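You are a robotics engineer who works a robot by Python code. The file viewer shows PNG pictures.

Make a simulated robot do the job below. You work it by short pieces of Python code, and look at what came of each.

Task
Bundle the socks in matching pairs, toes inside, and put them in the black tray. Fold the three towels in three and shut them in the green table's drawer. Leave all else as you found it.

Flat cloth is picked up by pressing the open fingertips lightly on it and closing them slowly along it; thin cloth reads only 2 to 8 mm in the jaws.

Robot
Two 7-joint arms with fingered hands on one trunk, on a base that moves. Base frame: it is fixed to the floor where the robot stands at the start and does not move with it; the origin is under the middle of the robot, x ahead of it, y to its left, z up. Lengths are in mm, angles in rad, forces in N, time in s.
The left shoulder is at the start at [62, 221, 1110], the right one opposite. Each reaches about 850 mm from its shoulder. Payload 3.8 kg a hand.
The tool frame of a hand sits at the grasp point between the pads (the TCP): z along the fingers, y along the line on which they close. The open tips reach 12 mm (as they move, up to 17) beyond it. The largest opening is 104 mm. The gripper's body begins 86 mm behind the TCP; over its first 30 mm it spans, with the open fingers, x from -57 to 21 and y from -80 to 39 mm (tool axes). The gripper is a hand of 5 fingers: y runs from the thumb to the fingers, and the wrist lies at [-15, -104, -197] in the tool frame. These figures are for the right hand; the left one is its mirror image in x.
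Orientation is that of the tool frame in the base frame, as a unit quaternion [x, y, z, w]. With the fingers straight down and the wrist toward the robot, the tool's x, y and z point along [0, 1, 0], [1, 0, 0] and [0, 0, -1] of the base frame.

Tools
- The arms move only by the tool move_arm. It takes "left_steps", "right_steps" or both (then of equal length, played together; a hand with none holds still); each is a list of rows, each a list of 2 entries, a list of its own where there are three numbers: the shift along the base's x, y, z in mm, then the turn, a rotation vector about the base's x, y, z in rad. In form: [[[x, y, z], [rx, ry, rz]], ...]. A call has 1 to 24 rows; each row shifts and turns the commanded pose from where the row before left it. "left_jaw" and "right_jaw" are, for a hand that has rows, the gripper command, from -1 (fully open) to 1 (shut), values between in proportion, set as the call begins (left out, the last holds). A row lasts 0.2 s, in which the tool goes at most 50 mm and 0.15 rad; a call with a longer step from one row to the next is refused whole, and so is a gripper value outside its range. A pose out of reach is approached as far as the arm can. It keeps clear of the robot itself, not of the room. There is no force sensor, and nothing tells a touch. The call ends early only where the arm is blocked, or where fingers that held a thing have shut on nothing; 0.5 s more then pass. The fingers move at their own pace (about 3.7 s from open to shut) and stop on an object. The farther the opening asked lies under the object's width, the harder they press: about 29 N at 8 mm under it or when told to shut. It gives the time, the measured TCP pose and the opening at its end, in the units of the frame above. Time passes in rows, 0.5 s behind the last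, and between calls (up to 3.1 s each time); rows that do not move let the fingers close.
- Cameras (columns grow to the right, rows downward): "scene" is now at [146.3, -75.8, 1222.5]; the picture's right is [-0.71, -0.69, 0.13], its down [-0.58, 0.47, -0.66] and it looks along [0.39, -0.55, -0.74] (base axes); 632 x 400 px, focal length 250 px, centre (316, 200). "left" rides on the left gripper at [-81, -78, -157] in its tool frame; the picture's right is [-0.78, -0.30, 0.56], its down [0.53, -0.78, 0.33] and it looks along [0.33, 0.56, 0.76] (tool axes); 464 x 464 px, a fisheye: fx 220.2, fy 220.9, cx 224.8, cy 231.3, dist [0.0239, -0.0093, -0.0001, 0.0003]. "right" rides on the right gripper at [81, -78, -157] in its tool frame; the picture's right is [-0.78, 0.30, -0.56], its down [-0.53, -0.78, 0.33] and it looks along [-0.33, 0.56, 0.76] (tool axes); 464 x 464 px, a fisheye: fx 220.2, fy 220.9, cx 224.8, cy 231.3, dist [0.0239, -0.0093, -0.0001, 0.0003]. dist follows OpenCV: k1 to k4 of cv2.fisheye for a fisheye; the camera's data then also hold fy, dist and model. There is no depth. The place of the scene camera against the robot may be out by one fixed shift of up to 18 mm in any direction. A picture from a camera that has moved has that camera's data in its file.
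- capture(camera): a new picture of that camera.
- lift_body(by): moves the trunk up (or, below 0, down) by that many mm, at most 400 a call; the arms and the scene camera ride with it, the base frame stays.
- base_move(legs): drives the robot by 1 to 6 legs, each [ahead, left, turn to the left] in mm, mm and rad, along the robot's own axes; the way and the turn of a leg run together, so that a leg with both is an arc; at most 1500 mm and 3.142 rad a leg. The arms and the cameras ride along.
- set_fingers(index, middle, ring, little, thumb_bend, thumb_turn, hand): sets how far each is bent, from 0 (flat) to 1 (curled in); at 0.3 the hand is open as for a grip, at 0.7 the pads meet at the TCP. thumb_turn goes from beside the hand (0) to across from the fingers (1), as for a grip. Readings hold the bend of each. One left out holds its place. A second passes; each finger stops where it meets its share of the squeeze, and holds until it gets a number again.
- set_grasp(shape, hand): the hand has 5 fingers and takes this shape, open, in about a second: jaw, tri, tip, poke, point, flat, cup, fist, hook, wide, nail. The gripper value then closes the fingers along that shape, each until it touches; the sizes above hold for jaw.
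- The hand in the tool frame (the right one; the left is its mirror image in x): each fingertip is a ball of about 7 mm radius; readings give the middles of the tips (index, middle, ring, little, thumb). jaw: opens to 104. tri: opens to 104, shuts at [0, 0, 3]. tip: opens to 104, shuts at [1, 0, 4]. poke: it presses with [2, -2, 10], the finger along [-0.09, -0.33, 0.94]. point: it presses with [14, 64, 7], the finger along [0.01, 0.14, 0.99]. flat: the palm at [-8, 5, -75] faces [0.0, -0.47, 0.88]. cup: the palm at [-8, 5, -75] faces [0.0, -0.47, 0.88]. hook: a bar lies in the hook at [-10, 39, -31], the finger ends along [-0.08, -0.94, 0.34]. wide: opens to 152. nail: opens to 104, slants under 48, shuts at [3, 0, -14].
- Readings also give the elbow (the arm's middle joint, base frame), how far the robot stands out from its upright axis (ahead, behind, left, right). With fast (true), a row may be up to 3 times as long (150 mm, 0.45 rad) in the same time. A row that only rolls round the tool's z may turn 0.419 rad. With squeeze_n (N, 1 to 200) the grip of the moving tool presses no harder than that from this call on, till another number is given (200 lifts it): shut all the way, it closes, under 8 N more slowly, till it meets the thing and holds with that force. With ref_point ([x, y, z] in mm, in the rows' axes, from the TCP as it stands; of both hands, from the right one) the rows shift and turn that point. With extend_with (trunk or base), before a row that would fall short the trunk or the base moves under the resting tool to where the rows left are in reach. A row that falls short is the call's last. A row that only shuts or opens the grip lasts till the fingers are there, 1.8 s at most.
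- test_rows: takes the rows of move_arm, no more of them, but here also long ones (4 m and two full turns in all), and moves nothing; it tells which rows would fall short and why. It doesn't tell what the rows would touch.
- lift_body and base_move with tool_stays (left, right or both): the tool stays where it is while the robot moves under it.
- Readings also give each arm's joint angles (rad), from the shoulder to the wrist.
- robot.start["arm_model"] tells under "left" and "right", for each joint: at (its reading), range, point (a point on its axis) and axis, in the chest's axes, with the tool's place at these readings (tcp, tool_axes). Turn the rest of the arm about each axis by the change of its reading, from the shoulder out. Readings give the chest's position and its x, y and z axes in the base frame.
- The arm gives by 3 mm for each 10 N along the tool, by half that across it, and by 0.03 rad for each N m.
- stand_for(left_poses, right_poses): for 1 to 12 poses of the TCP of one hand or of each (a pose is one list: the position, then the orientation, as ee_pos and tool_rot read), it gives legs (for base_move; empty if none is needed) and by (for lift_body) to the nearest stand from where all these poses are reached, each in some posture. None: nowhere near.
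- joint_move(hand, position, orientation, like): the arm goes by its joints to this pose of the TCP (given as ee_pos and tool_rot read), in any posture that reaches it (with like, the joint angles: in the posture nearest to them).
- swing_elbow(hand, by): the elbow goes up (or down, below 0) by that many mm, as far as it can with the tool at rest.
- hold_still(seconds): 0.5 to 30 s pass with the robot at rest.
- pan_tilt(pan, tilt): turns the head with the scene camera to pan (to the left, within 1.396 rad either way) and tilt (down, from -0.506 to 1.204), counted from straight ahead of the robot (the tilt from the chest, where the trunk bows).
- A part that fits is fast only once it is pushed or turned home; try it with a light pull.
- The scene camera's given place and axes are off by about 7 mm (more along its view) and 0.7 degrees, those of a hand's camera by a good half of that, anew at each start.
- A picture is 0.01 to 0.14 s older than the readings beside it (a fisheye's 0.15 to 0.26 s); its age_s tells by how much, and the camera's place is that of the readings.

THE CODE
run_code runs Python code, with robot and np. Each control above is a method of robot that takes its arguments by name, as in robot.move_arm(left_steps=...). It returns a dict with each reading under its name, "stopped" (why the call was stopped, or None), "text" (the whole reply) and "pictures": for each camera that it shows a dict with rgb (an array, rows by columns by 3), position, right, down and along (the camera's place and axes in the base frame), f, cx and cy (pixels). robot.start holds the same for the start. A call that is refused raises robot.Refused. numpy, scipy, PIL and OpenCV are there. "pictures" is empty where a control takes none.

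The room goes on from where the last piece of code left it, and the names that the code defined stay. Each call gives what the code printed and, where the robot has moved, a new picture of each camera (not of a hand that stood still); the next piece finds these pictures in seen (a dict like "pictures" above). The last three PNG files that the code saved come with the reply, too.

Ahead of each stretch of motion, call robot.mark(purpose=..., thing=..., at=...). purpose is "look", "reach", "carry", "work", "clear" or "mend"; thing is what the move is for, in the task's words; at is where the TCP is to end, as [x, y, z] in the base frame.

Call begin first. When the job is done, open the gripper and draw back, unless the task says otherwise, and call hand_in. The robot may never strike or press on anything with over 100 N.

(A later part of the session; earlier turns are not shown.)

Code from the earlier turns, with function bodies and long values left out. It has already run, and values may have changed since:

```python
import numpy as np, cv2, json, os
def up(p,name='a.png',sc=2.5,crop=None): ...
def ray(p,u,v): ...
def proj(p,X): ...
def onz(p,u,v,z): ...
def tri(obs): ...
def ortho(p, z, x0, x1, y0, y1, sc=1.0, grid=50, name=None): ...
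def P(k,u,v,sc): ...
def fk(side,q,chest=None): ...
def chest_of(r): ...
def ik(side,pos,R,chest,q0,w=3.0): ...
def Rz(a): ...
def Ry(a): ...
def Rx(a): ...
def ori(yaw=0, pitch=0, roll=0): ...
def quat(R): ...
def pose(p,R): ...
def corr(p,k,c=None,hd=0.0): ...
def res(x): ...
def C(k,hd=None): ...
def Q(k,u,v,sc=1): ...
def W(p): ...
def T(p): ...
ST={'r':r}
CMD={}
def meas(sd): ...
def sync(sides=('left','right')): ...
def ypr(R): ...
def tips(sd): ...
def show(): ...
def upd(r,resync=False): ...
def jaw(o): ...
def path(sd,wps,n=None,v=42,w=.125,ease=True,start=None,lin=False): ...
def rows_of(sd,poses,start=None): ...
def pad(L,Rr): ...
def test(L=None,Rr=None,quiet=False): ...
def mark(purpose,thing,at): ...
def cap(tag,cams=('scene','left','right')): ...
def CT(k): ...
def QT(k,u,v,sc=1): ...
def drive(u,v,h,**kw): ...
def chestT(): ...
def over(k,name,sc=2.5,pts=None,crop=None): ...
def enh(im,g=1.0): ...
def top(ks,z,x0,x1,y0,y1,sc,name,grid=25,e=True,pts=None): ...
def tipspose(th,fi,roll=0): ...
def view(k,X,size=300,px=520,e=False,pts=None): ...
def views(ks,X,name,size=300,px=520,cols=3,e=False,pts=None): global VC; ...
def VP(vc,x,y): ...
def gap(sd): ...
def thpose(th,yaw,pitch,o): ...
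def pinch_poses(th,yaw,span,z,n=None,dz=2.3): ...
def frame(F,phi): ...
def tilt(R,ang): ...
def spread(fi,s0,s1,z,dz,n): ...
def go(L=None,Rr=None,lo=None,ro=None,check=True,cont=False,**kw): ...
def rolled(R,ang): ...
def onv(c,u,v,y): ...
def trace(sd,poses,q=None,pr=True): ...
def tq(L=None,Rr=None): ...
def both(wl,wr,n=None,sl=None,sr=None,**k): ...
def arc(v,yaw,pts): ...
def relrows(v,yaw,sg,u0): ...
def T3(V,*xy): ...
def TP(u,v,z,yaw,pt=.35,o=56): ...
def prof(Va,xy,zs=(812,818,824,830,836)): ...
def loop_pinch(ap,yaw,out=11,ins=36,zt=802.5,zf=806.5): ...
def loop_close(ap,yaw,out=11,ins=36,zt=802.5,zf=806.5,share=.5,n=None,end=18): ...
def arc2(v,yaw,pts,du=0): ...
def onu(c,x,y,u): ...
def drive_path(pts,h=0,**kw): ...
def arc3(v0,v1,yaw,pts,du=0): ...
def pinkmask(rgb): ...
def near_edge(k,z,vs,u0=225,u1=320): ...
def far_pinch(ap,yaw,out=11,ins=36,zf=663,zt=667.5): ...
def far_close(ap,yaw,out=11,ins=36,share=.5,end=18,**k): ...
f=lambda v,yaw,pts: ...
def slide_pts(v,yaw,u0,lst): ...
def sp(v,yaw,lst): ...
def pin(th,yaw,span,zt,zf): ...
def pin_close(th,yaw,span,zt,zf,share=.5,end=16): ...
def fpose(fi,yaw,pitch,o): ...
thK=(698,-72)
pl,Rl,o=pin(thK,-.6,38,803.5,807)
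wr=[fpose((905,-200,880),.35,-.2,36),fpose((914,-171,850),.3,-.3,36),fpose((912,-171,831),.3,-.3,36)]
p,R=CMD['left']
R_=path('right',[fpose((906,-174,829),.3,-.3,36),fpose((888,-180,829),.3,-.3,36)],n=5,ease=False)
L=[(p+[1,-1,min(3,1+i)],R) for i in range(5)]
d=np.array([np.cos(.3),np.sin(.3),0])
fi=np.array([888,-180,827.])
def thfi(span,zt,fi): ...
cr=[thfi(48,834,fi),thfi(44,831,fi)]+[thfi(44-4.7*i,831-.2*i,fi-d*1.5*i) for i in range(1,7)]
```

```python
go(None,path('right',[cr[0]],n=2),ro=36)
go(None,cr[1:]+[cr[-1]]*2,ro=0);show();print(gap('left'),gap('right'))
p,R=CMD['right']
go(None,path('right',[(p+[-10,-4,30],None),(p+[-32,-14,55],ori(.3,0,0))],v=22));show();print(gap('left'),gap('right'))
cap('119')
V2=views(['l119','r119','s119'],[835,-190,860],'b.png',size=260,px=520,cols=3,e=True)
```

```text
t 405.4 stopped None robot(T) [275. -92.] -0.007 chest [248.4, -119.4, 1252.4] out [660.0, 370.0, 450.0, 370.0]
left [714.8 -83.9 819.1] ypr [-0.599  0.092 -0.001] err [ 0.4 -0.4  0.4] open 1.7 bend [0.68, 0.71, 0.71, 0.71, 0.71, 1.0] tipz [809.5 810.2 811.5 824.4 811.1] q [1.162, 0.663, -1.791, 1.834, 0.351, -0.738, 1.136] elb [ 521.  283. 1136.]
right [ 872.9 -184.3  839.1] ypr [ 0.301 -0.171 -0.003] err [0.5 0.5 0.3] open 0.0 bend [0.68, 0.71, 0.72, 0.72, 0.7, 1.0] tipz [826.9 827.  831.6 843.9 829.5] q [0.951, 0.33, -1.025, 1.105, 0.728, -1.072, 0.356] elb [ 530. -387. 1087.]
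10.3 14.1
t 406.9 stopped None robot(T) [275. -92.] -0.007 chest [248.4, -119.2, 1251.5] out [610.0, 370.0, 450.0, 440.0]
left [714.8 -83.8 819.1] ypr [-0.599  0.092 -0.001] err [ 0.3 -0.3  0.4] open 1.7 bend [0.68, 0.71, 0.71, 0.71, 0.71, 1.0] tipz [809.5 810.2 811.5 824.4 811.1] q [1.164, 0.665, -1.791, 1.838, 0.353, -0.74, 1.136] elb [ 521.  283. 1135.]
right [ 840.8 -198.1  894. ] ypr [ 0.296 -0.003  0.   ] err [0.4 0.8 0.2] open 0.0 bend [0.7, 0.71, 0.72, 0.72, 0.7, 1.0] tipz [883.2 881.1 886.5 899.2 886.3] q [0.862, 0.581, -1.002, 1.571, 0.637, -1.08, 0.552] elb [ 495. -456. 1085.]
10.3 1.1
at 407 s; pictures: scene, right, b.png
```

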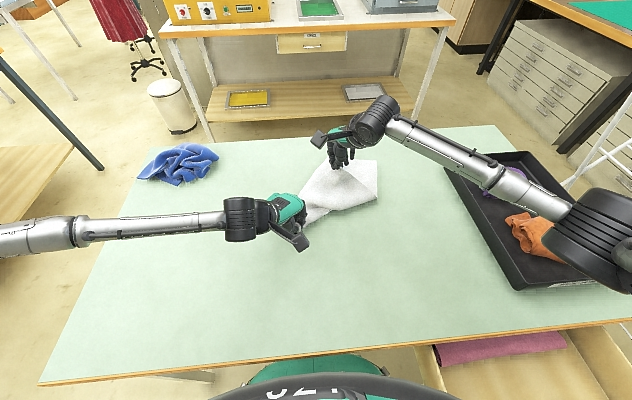

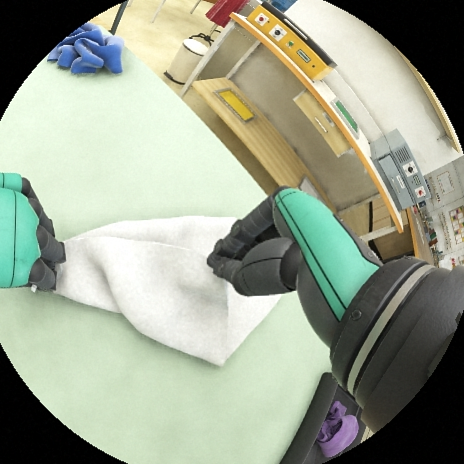

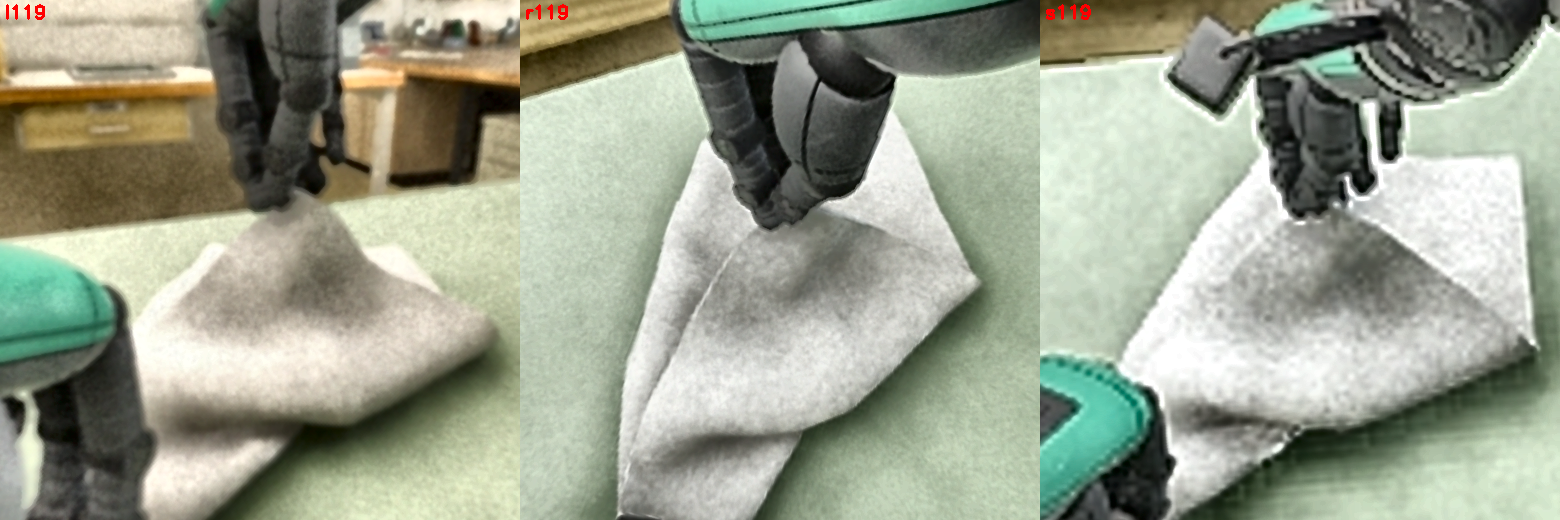

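```python
V2=views(['l119','r119','s119'],[843,-198,885],'b.png',size=90,px=520,cols=3,e=True)
print(np.round(ST['r']['right_fingertips'],1),np.round(ST['r']['left_fingertips'],1))
```

```text
[[  6.6   3.4   3.8]
 [-11.9   0.8   5.9]
 [-27.4   0.5   0.5]
 [-42.8   1.8 -12.2]
 [ -1.1   1.    0.7]] [[ -9.8   9.2   3.5]
 [ 11.1   5.4   2.4]
 [ 28.3   2.6   0.8]
 [ 42.4   5.5 -11.9]
 [ -2.7  -3.    0.7]]
at 407 s; pictures: b.png
```

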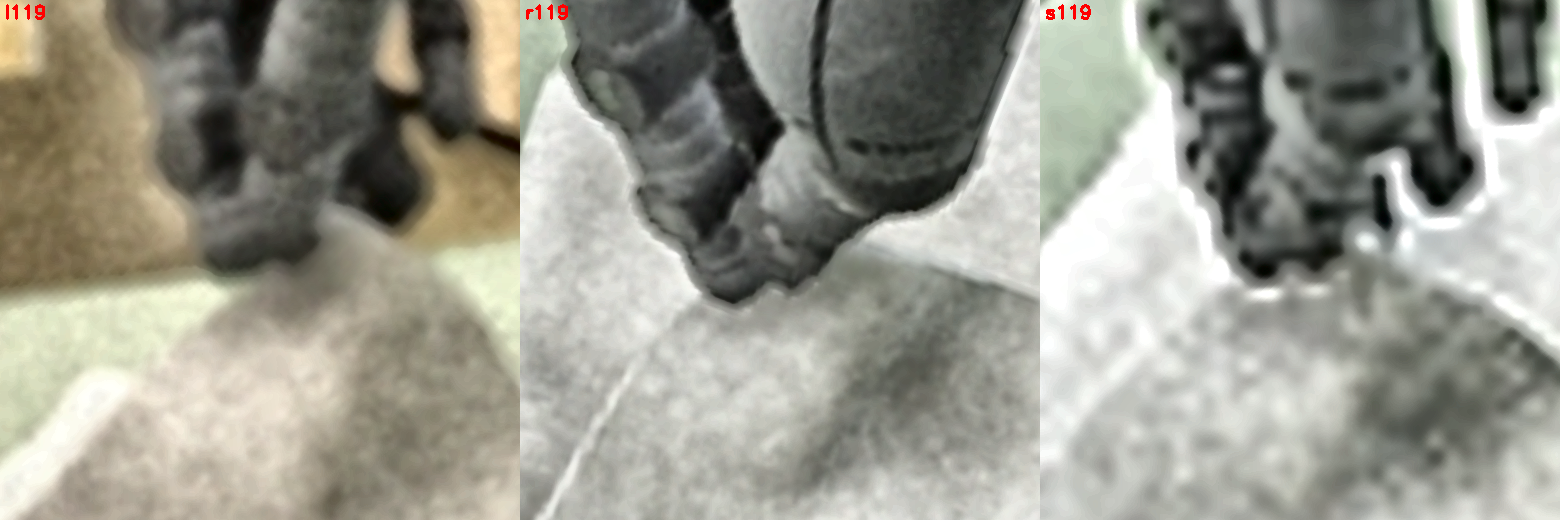

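```python
wl=[((705,-72,845),ori(-.55,.1,0)),((660,-35,860),ori(-.45,.15,0))]
wr=[((805,-225,935),ori(.32,.08,0)),((730,-265,925),ori(.38,.15,0)),((660,-280,865),ori(.45,.15,0))]
L,R_=both(wl,wr,v=26)
mark('work','white towel: spread it',wr[-1][0])
go(L,R_,cont=True);show();print(gap('left'),gap('right'))
cap('120')
top(['s120'],810,600,1050,-420,80,1.9,'a.png',grid=50,e=True)
V=views(['l120','r120'],[740,-160,830],'b.png',size=450,px=760,cols=2,e=True)
```

```text
t 409.6 stopped None robot(T) [275. -92.] -0.007 chest [248.6, -119.3, 1251.3] out [430.0, 370.0, 500.0, 570.0]
left [658.2 -40.  861.3] ypr [-0.459  0.156 -0.008] err [-1.8 -5.   1.3] open 1.7 bend [0.68, 0.7, 0.7, 0.71, 0.71, 1.0] tipz [852.3 852.  853.4 866.6 853.2] q [1.119, 0.908, -1.784, 2.199, 0.131, -0.939, 1.346] elb [ 477.  338. 1147.]
right [ 658.9 -275.   866.1] ypr [0.455 0.154 0.01 ] err [-1.1  5.   1.1] open 0.0 bend [0.68, 0.71, 0.72, 0.72, 0.7, 1.0] tipz [854.5 854.  858.4 871.  859.9] q [0.305, 1.258, -0.901, 2.244, 0.356, -0.649, 0.822] elb [ 342. -586. 1146.]
10.7 1.5
at 410 s; pictures: scene, right, left, a.png, b.png
```

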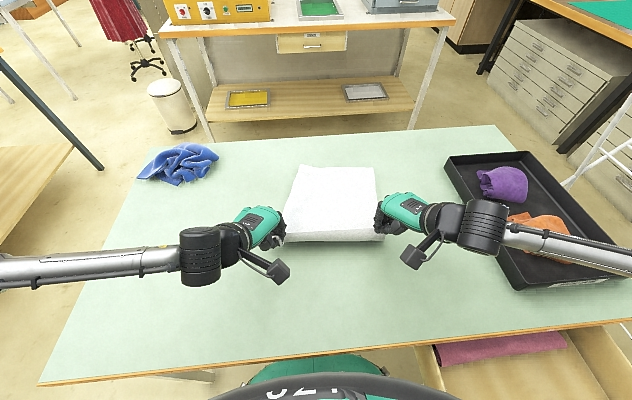

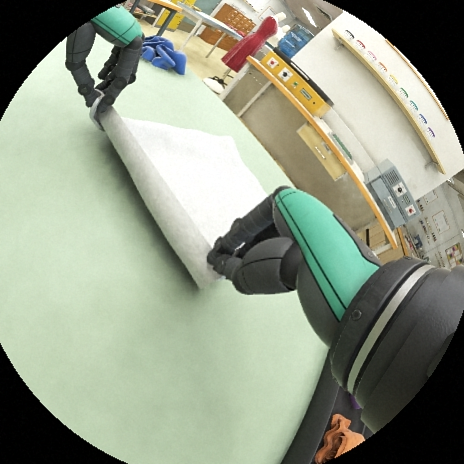

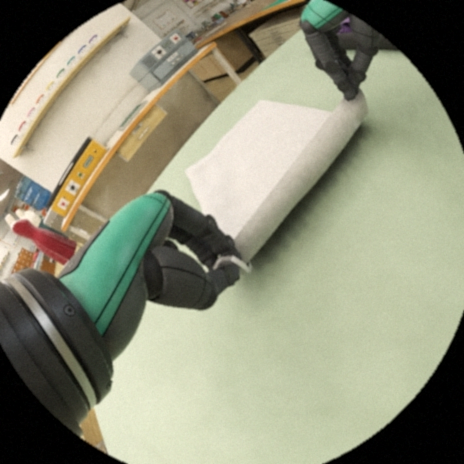

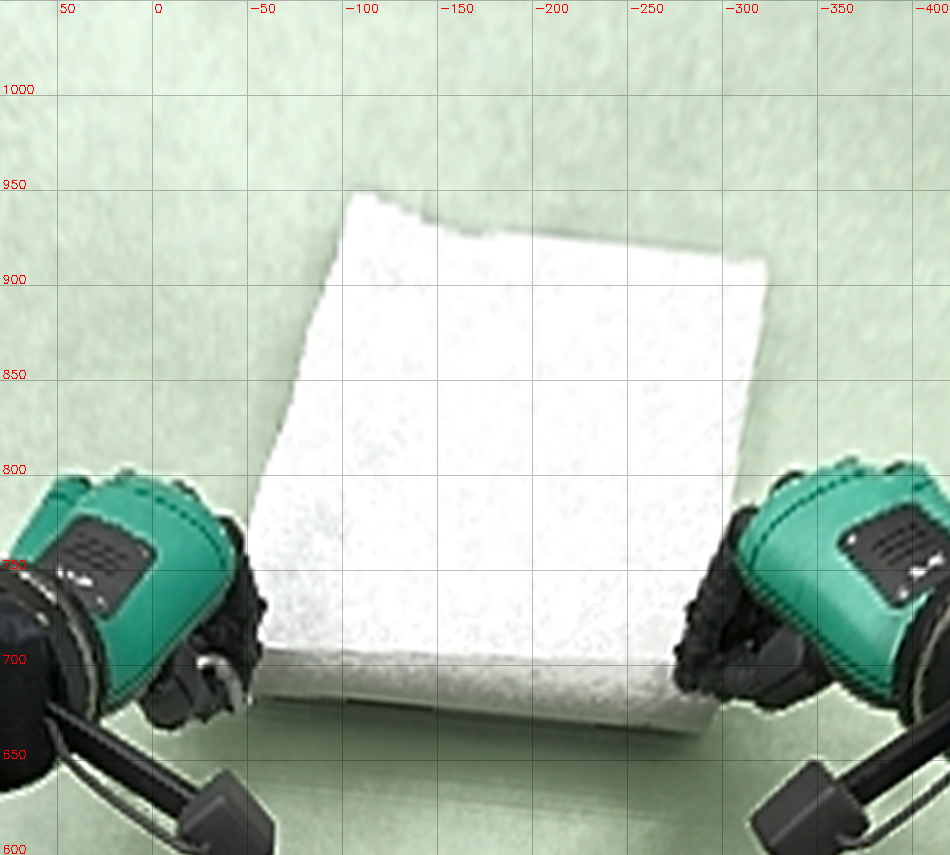

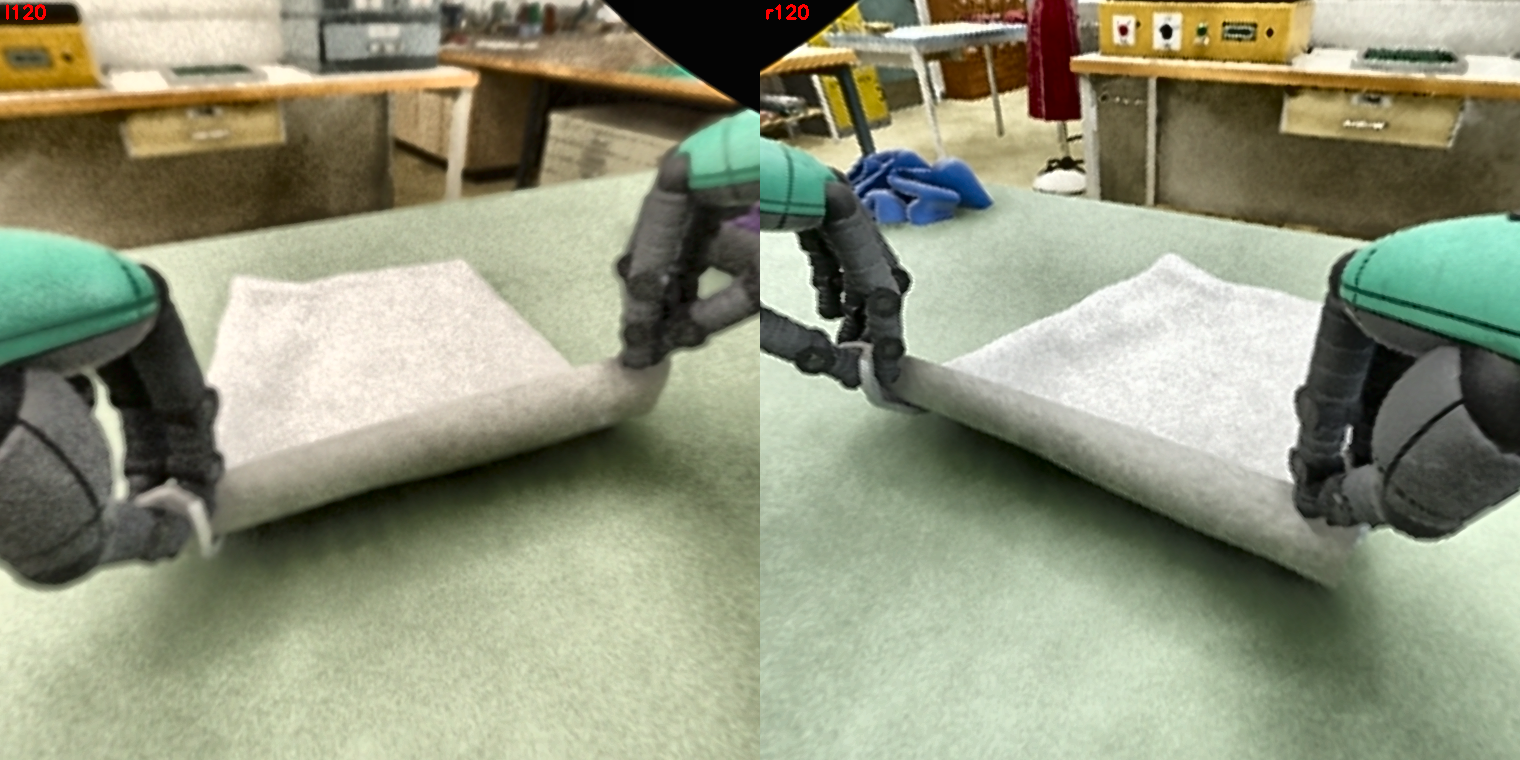

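```python
wl=[((662,-44,880),ori(-.45,.15,0)),((715,-44,990),ori(-.45,.2,0)),((780,-44,1145),ori(-.45,.25,0))]
wr=[((662,-271,885),ori(.45,.15,0)),((715,-271,992),ori(.45,.2,0)),((780,-271,1145),ori(.45,.25,0))]
L,R_=both(wl,wr,v=36)
mark('work','white towel: hang it open',wr[-1][0])
go(L,R_,cont=True);show();print(gap('left'),gap('right'))
cap('121')
V=views(['s121','l121','r121'],[780,-160,1000],'b.png',size=420,px=600,cols=3,e=True)
```

```text
t 412.3 stopped None robot(T) [275. -92.] -0.007 chest [248.6, -119.1, 1251.5] out [550.0, 370.0, 490.0, 540.0]
left [ 780.2  -44.8 1144.5] ypr [-0.447  0.251 -0.003] err [ 0.2 -0.8 -0.5] open 1.4 bend [0.68, 0.7, 0.7, 0.71, 0.71, 1.0] tipz [1136.4 1135.9 1136.9 1150.3 1136.5] q [1.656, 0.866, -1.429, 2.072, 1.009, -1.082, 0.902] elb [ 513.  329. 1262.]
right [ 780.7 -269.7 1145.6] ypr [ 0.454  0.25  -0.004] err [0.7 1.3 0.6] open 0.0 bend [0.69, 0.71, 0.72, 0.72, 0.7, 1.0] tipz [1134.6 1134.  1138.4 1151.1 1139.4] q [1.005, 1.058, -0.682, 2.101, 1.114, -1.178, 0.424] elb [ 440. -561. 1177.]
9.2 1.2
at 414 s; pictures: scene, right, left, b.png
```

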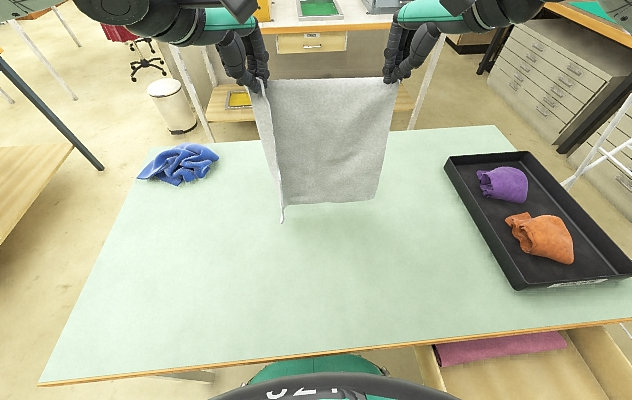

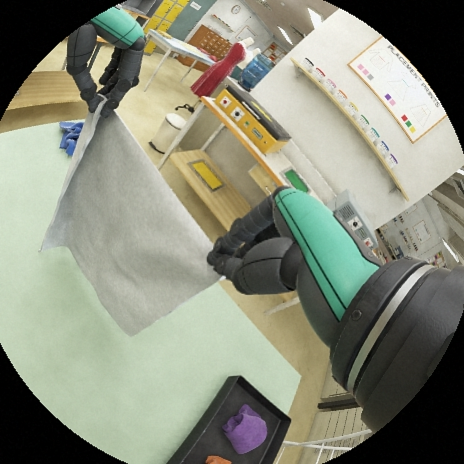

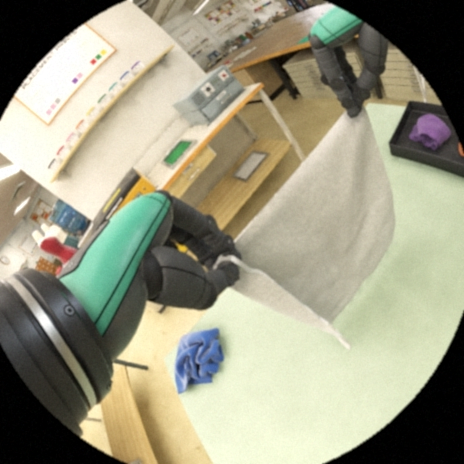

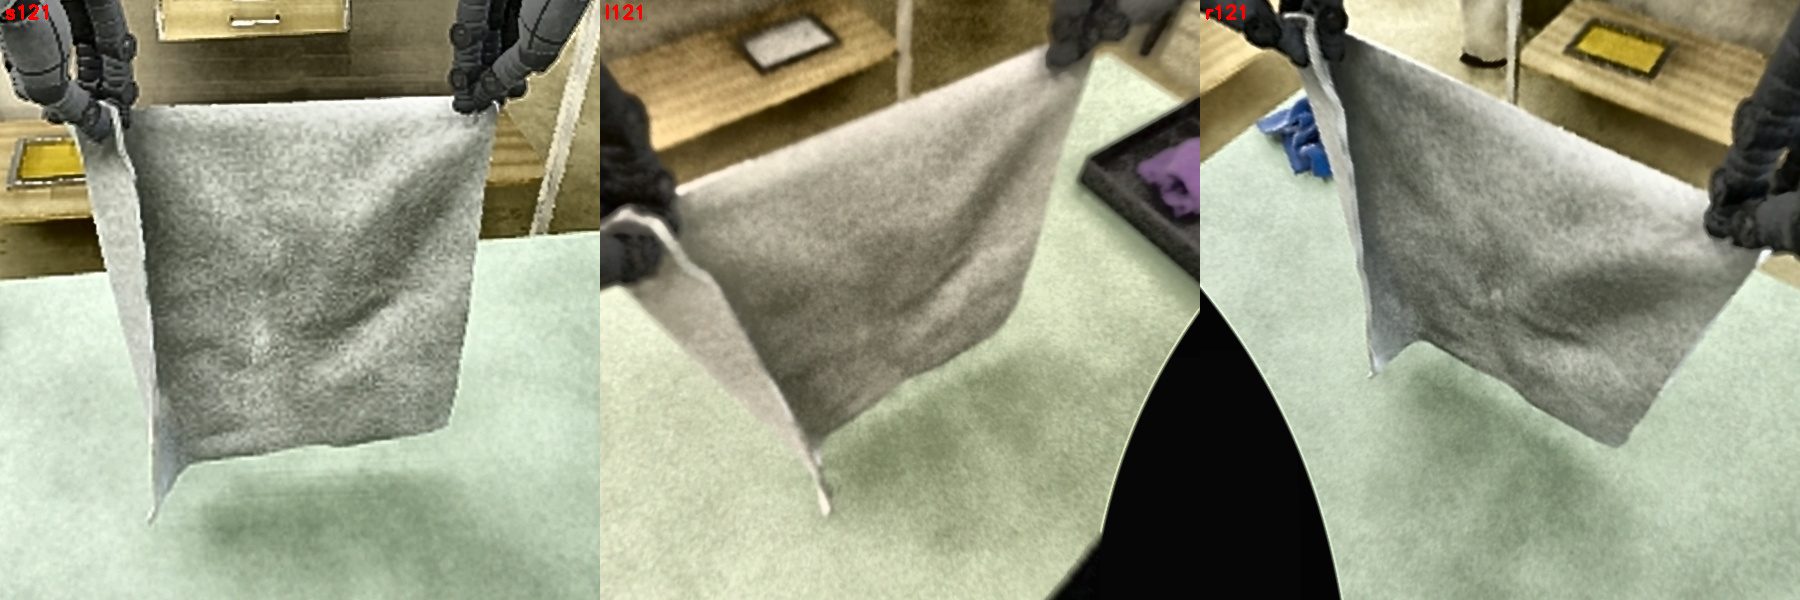

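```python
br=T3(V,(448,425),(1005,325),(1620,447));bl=T3(V,(151,520),(828,514),(1370,377));bf=T3(V,(185,465),(1422,340));print(br,bl,bf)
print(np.linalg.norm(br[0]-bf[0])+np.linalg.norm(bf[0]-bl[0]))
print('TR',T3(V,(497,103),(1092,58),(1765,250)))
for y in(-1.3,-1.6,-1.9,-2.2):
    L=path('left',[((720,-44,1120),ori(y,0.1,0)),((700,-44,1060),ori(y,0.05,0)),((790,-44,980),ori(y,0,0)),((590,-44,830),ori(y,0.05,0))]);print(y,tq(L)['text'][:150].replace('\n',' '))
```

```text
(array([ 772.7, -285.2,  851.9]), [0.6, 9.0, 8.5]) (array([716.8, -41.6, 841.8]), [6.0, 2.9, 6.3]) (array([778.3, -63.6, 831.8]), [0.1, 0.1])
288.65777122258464
TR (array([ 777.2, -276.6, 1140. ]), [1.5, 3.2, 2.1])
-1.3 every row is in reach left fingertips at the last pose, as now bent (base frame): [[576.0, -114.0, 826.0], [595.0, -107.0, 827.0], [611.0, -102.0, 829
-1.6 every row is in reach left fingertips at the last pose, as now bent (base frame): [[573.0, -111.0, 827.0], [594.0, -111.0, 827.0], [611.0, -111.0, 829
-1.9 every row is in reach left fingertips at the last pose, as now bent (base frame): [[571.0, -108.0, 827.0], [591.0, -113.0, 828.0], [607.0, -118.0, 829
-2.2 every row is in reach left fingertips at the last pose, as now bent (base frame): [[570.0, -104.0, 827.0], [587.0, -115.0, 827.0], [601.0, -124.0, 829
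at 417 s; pictures: scene
```

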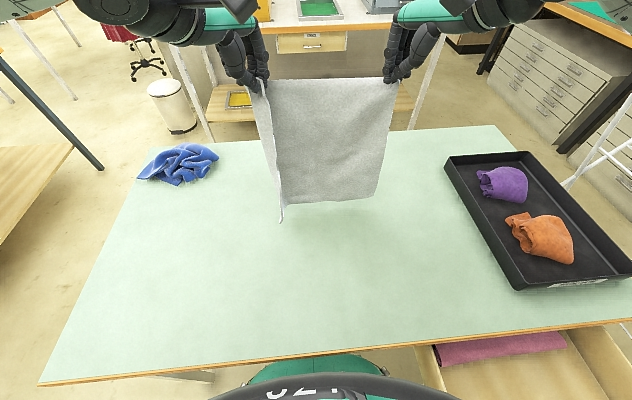

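```python
L,R_=both([((655,-42,1128),ori(-1.95,.1,0))],[((655,-268,1128),ori(.45,.05,0))],w=.14)
mark('work','white towel: first fold',[655,-268,1128])
go(L,R_,cont=True);show();print(gap('left'),gap('right'))
cap('122')
V=views(['s122','l122','r122'],[655,-160,980],'b.png',size=420,px=600,cols=3,e=True)
```

```text
t 419.9 stopped None robot(T) [275. -92.] -0.007 chest [248.2, -119.1, 1254.0] out [500.0, 370.0, 490.0, 570.0]
left [ 655.5  -43.  1127.3] ypr [-1.95   0.101 -0.002] err [ 0.5 -1.  -0.7] open 1.0 bend [0.66, 0.71, 0.71, 0.71, 0.72, 1.0] tipz [1115.7 1118.7 1120.2 1132.7 1119.1] q [1.506, 0.822, -1.264, 1.836, 2.155, -1.354, -0.935] elb [ 520.  320. 1237.]
right [ 655.3 -267.3 1127.8] ypr [ 0.449  0.054 -0.001] err [ 0.3  0.7 -0.2] open 0.0 bend [0.69, 0.71, 0.72, 0.72, 0.7, 1.0] tipz [1115.4 1116.2 1120.4 1133.1 1121.1] q [0.96, 1.285, -0.63, 2.443, 1.283, -1.326, 0.623] elb [ 389. -591. 1211.]
9.0 0.8
at 421 s; pictures: scene, right, left, b.png
```

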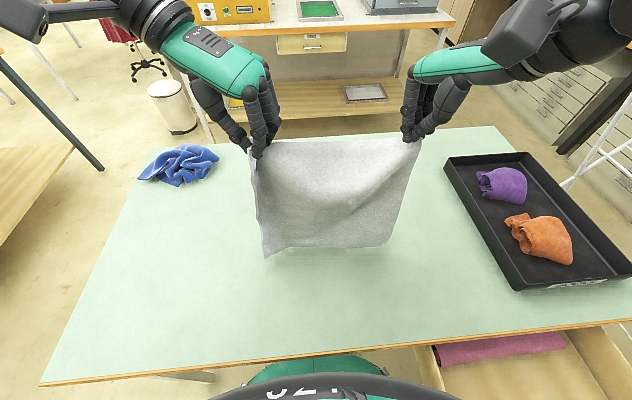

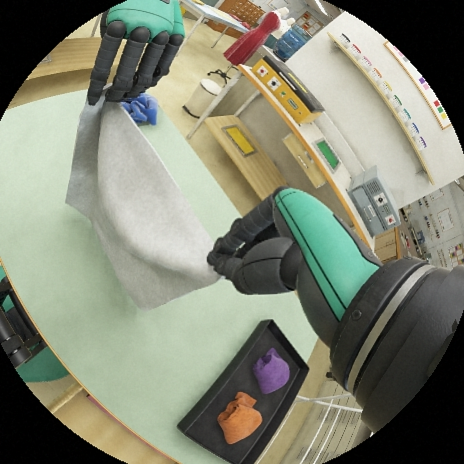

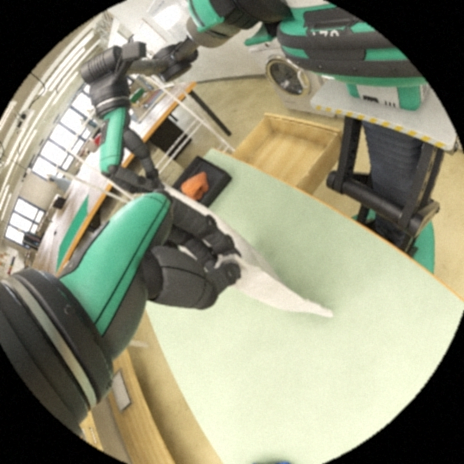

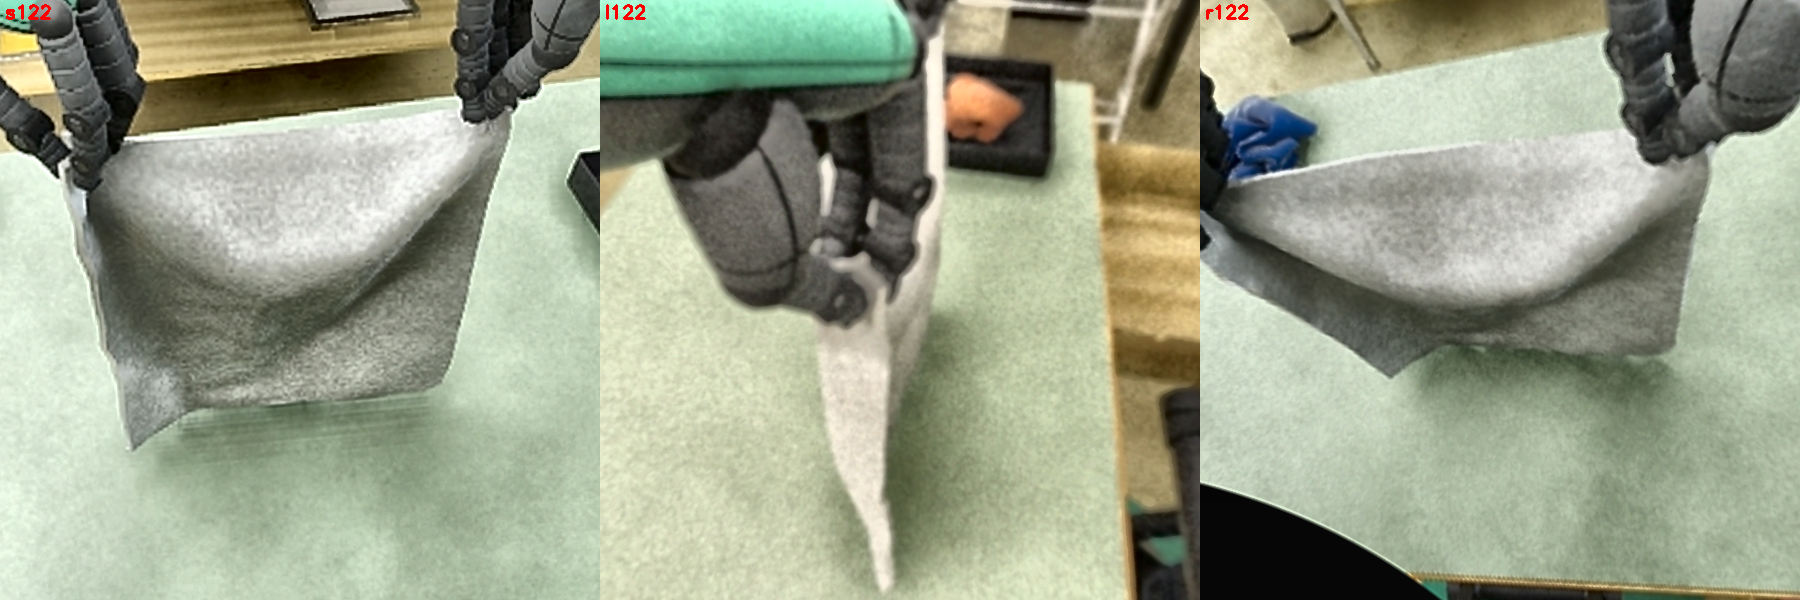

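```python
def seq(v,yaw,pts,dz=0,du=0): return [((u+du,v,z+dz),ori(yaw,0,0) if t is None else rolled(ori(yaw,.08,0),t)) for u,z,t in pts]
pts=[(668,1104,0),(708,1088,0),(792,1013,0)]
L,R_=both(seq(-31,-1.95,pts),seq(-267,.45,pts),v=26)
mark('work','white towel: first fold',[792,-267,1013])
go(L,R_,cont=True);show();print(gap('left'),gap('right'))
cap('123')
top(['s123','r123'],804,620,880,-350,50,1.9,'a.png',grid=50,e=True)
V=views(['s123','l123','r123'],[760,-150,880],'b.png',size=420,px=600,cols=3,e=True)
```

```text
t 424.7 stopped None robot(T) [275. -92.] -0.007 chest [248.8, -119.4, 1251.6] out [630.0, 370.0, 410.0, 530.0]
left [ 793.5  -32.2 1012.5] ypr [-1.95e+00  8.20e-02  1.00e-03] err [ 1.5 -1.2 -0.5] open 1.0 bend [0.66, 0.71, 0.71, 0.71, 0.72, 1.0] tipz [1000.6 1003.9 1005.5 1017.9 1004.3] q [1.419, 0.499, -1.372, 1.129, 2.08, -1.426, -1.381] elb [ 567.  240. 1202.]
right [ 792.1 -266.8 1012.4] ypr [ 0.447  0.079 -0.001] err [ 0.1  0.2 -0.6] open 0.0 bend [0.69, 0.71, 0.72, 0.72, 0.7, 1.0] tipz [1000.2 1000.8 1005.  1017.7 1005.7] q [0.873, 0.962, -0.834, 1.958, 0.967, -1.114, 0.384] elb [ 445. -544. 1139.]
9.0 0.8
at 425 s; pictures: scene, right, left, a.png, b.png
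```

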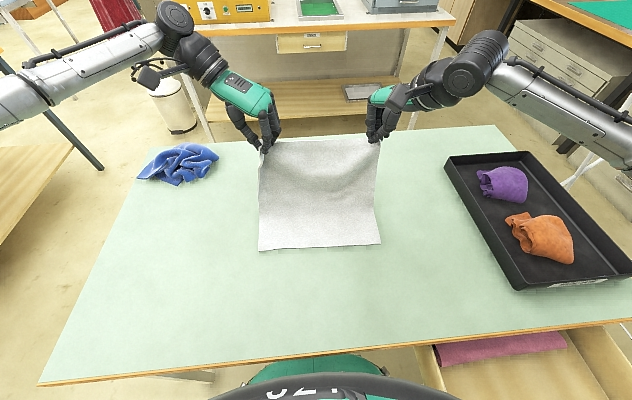

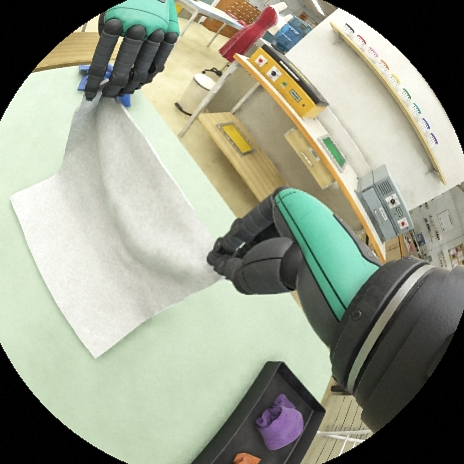

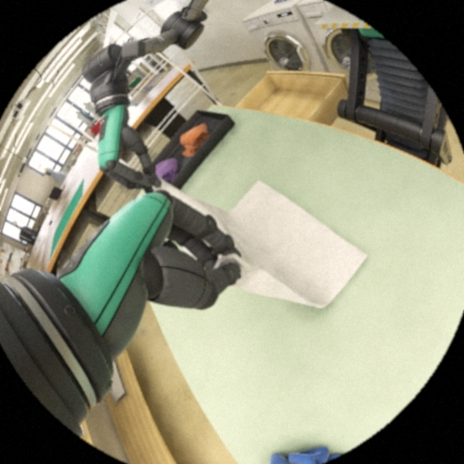

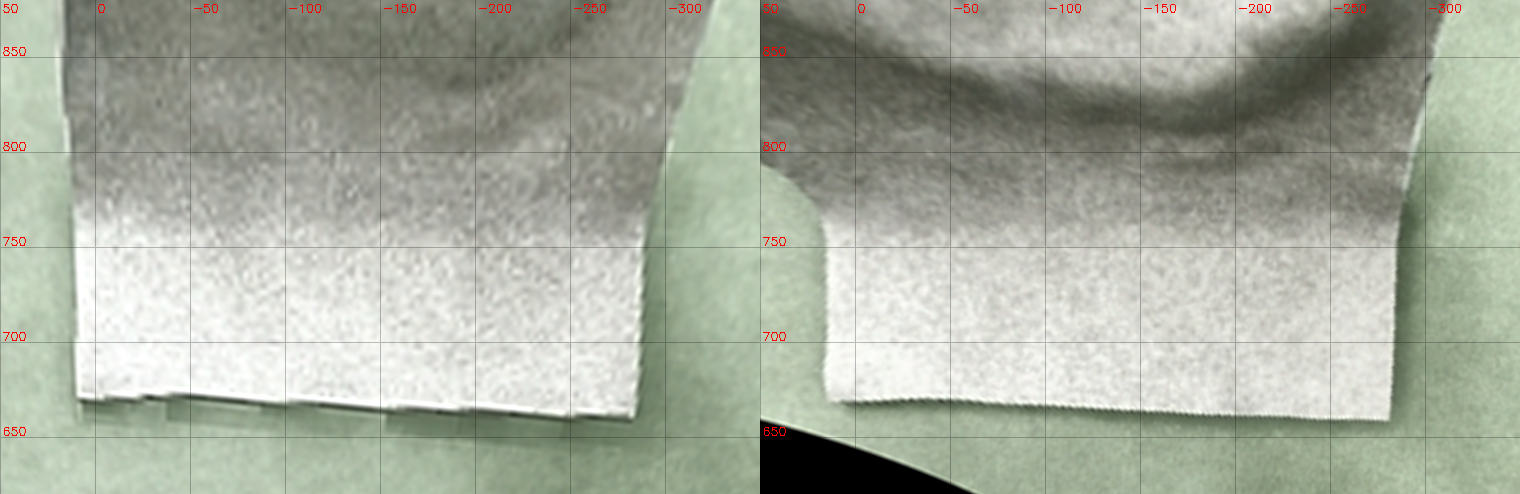

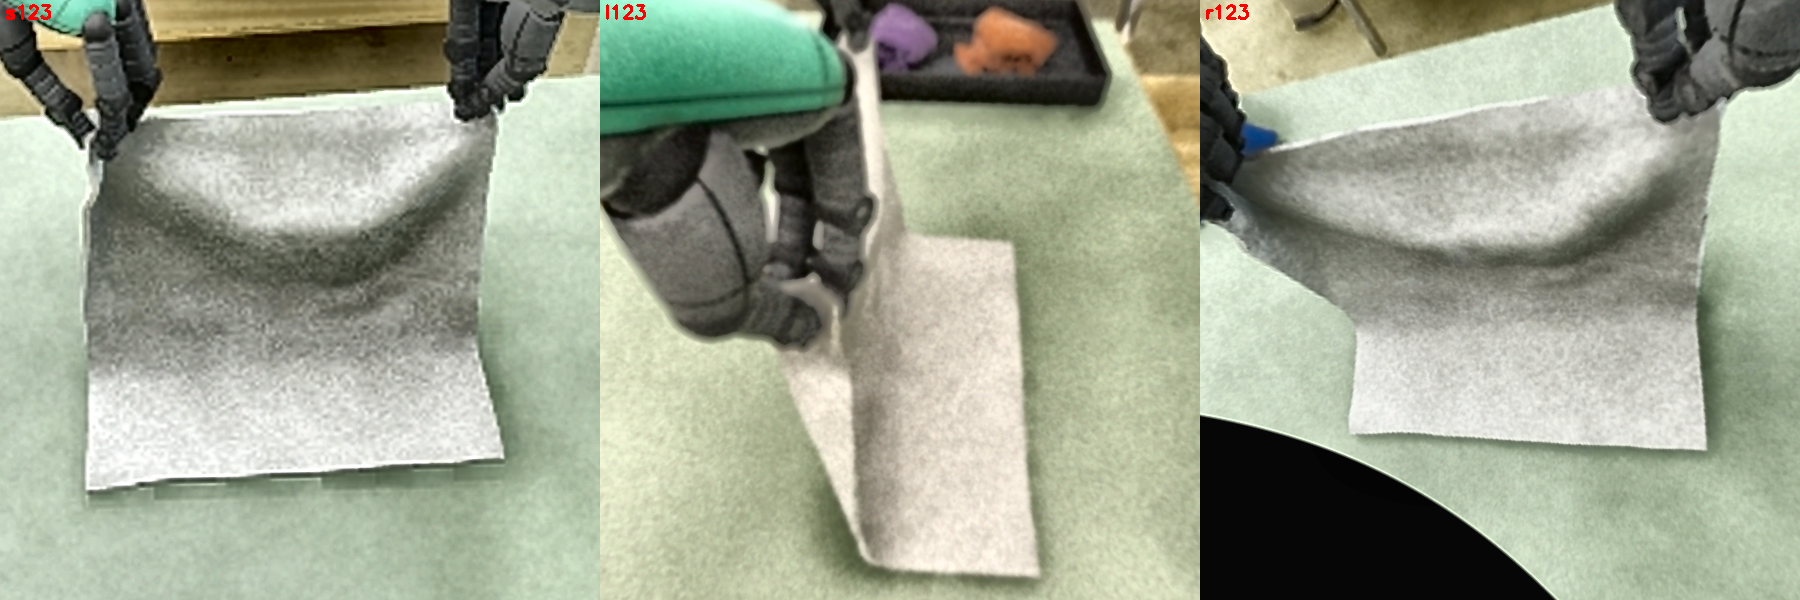

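```python
pts=[(742,1013,0),(700,973,0),(655,928,0)]
L,R_=both(seq(-30,-1.95,pts),seq(-268,.45,pts,dz=11,du=-11),v=26)
mark('work','white towel: first fold',[644,-268,939])
go(L,R_,cont=True);show();print(gap('left'),gap('right'))
cap('124')
top(['s124','l124','r124'],811,620,820,-330,50,1.4,'a.png',grid=25,e=True)
V=views(['s124','l124','r124'],[710,-140,840],'b.png',size=400,px=600,cols=3,e=True)
```

```text
t 427.1 stopped None robot(T) [275. -92.] -0.007 chest [248.5, -119.4, 1252.1] out [500.0, 370.0, 490.0, 570.0]
left [656.2 -31.5 928.2] ypr [-1.948e+00  8.000e-02  1.000e-03] err [ 1.2 -1.5  0.2] open 1.0 bend [0.66, 0.71, 0.71, 0.71, 0.72, 1.0] tipz [916.3 919.6 921.1 933.6 920. ] q [1.223, 0.836, -1.47, 1.777, 1.95, -1.093, -1.211] elb [ 504.  323. 1169.]
right [ 643.1 -267.5  938.4] ypr [ 0.448  0.079 -0.001] err [-0.9  0.5 -0.6] open 0.0 bend [0.69, 0.71, 0.72, 0.72, 0.7, 1.0] tipz [926.2 926.8 931.  943.7 931.7] q [0.497, 1.349, -0.897, 2.429, 0.614, -0.874, 0.784] elb [ 350. -595. 1180.]
9.0 0.8
at 427 s; pictures: scene, right, left, a.png, b.png
```

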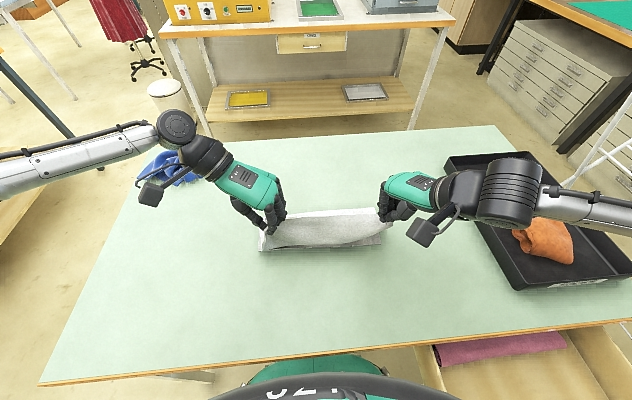

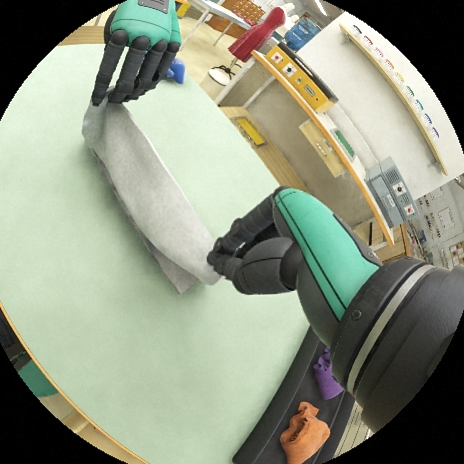

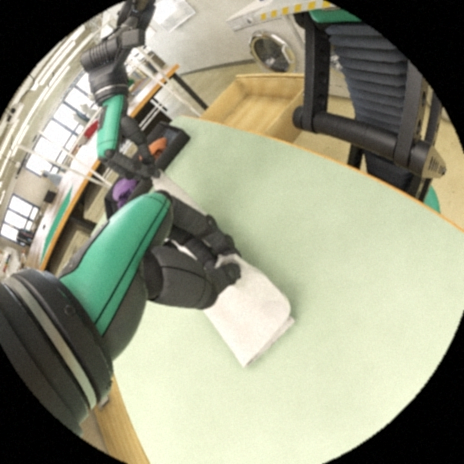

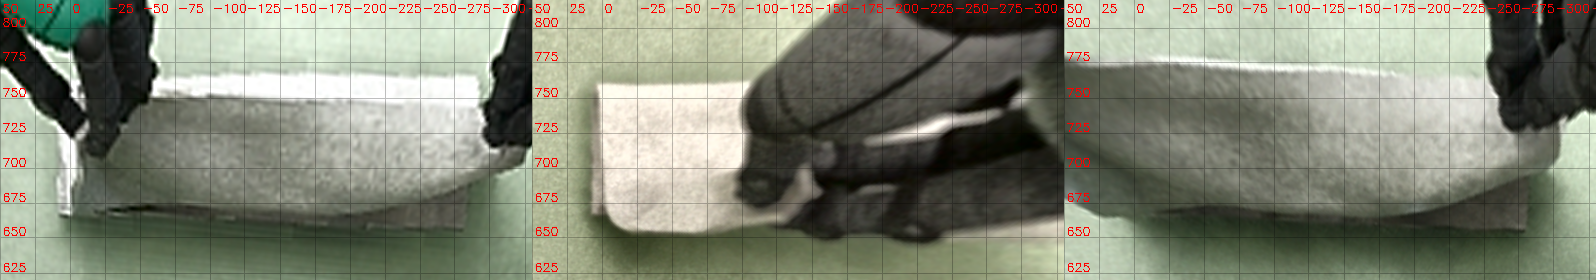

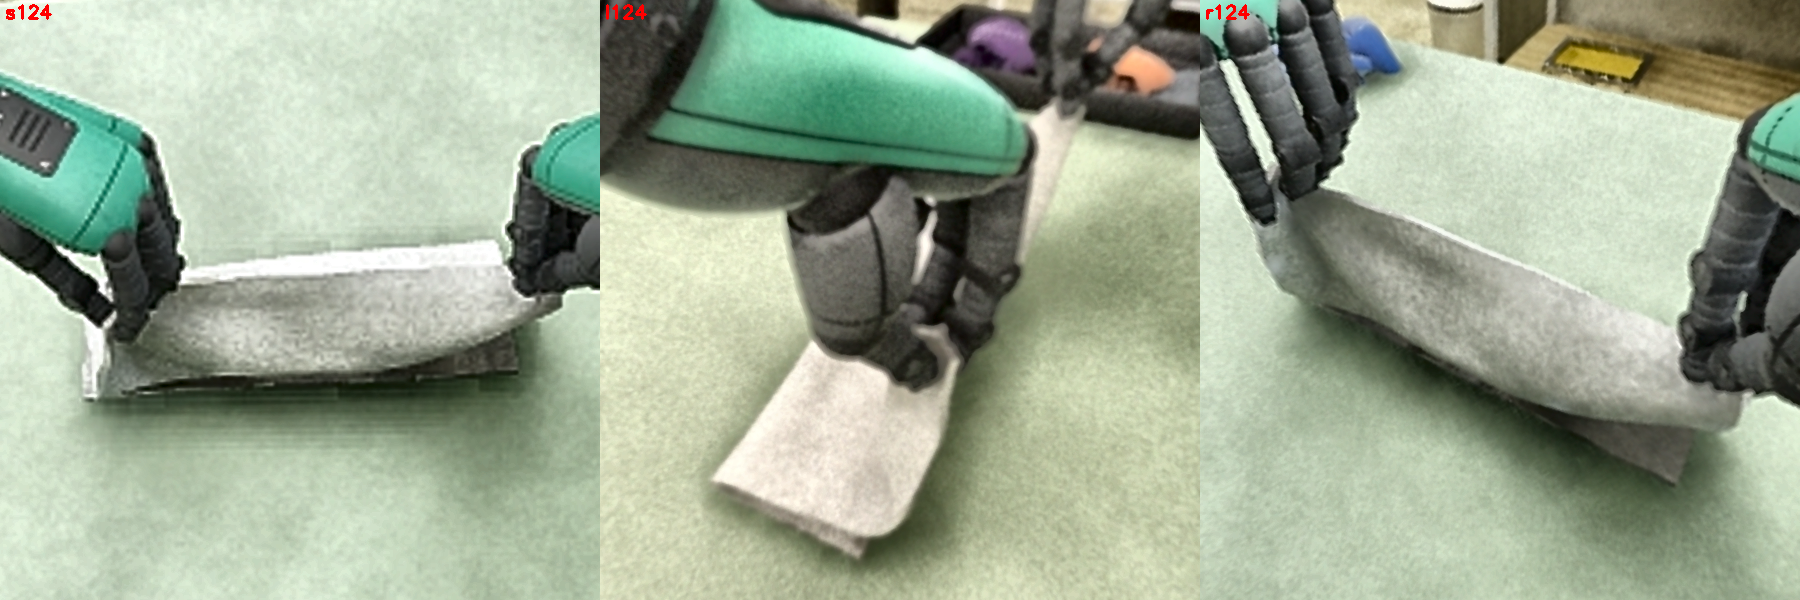

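```python
wl=seq(-29,-1.95,[(652,925,0),(610,881,0),(568,838,0)]);wr=seq(-268,.45,[(630,939,0),(585,893,0),(535,842,-.1)])
L,R_=both(wl,wr,v=26)
mark('work','white towel: first fold',wr[-1][0])
go(L,R_,cont=True);show();print(gap('left'),gap('right'))
cap('125')
top(['s125','l125','r125'],811,500,820,-330,50,1.4,'a.png',grid=25,e=True)
```

```text
t 429.4 stopped None robot(T) [275. -92.] -0.007 chest [248.5, -119.1, 1251.8] out [410.0, 370.0, 500.0, 570.0]
left [568.9 -30.1 838. ] ypr [-1.95   0.082  0.003] err [ 0.9 -1.1  0. ] open 1.0 bend [0.66, 0.71, 0.71, 0.71, 0.72, 1.0] tipz [826.1 829.4 830.3 843.5 829.8] q [1.049, 0.925, -1.606, 1.944, 1.765, -0.852, -1.204] elb [ 468.  341. 1142.]
right [ 534.7 -267.3  841.7] ypr [ 0.453  0.168 -0.044] err [-0.3  0.7 -0.3] open 0.0 bend [0.69, 0.71, 0.72, 0.72, 0.7, 1.0] tipz [829.8 830.9 835.5 848.9 835.3] q [0.058, 1.419, -1.1, 2.48, -0.384, -0.757, 1.349] elb [ 310. -600. 1180.]
9.0 0.8
at 429 s; pictures: scene, right, left, a.png
```

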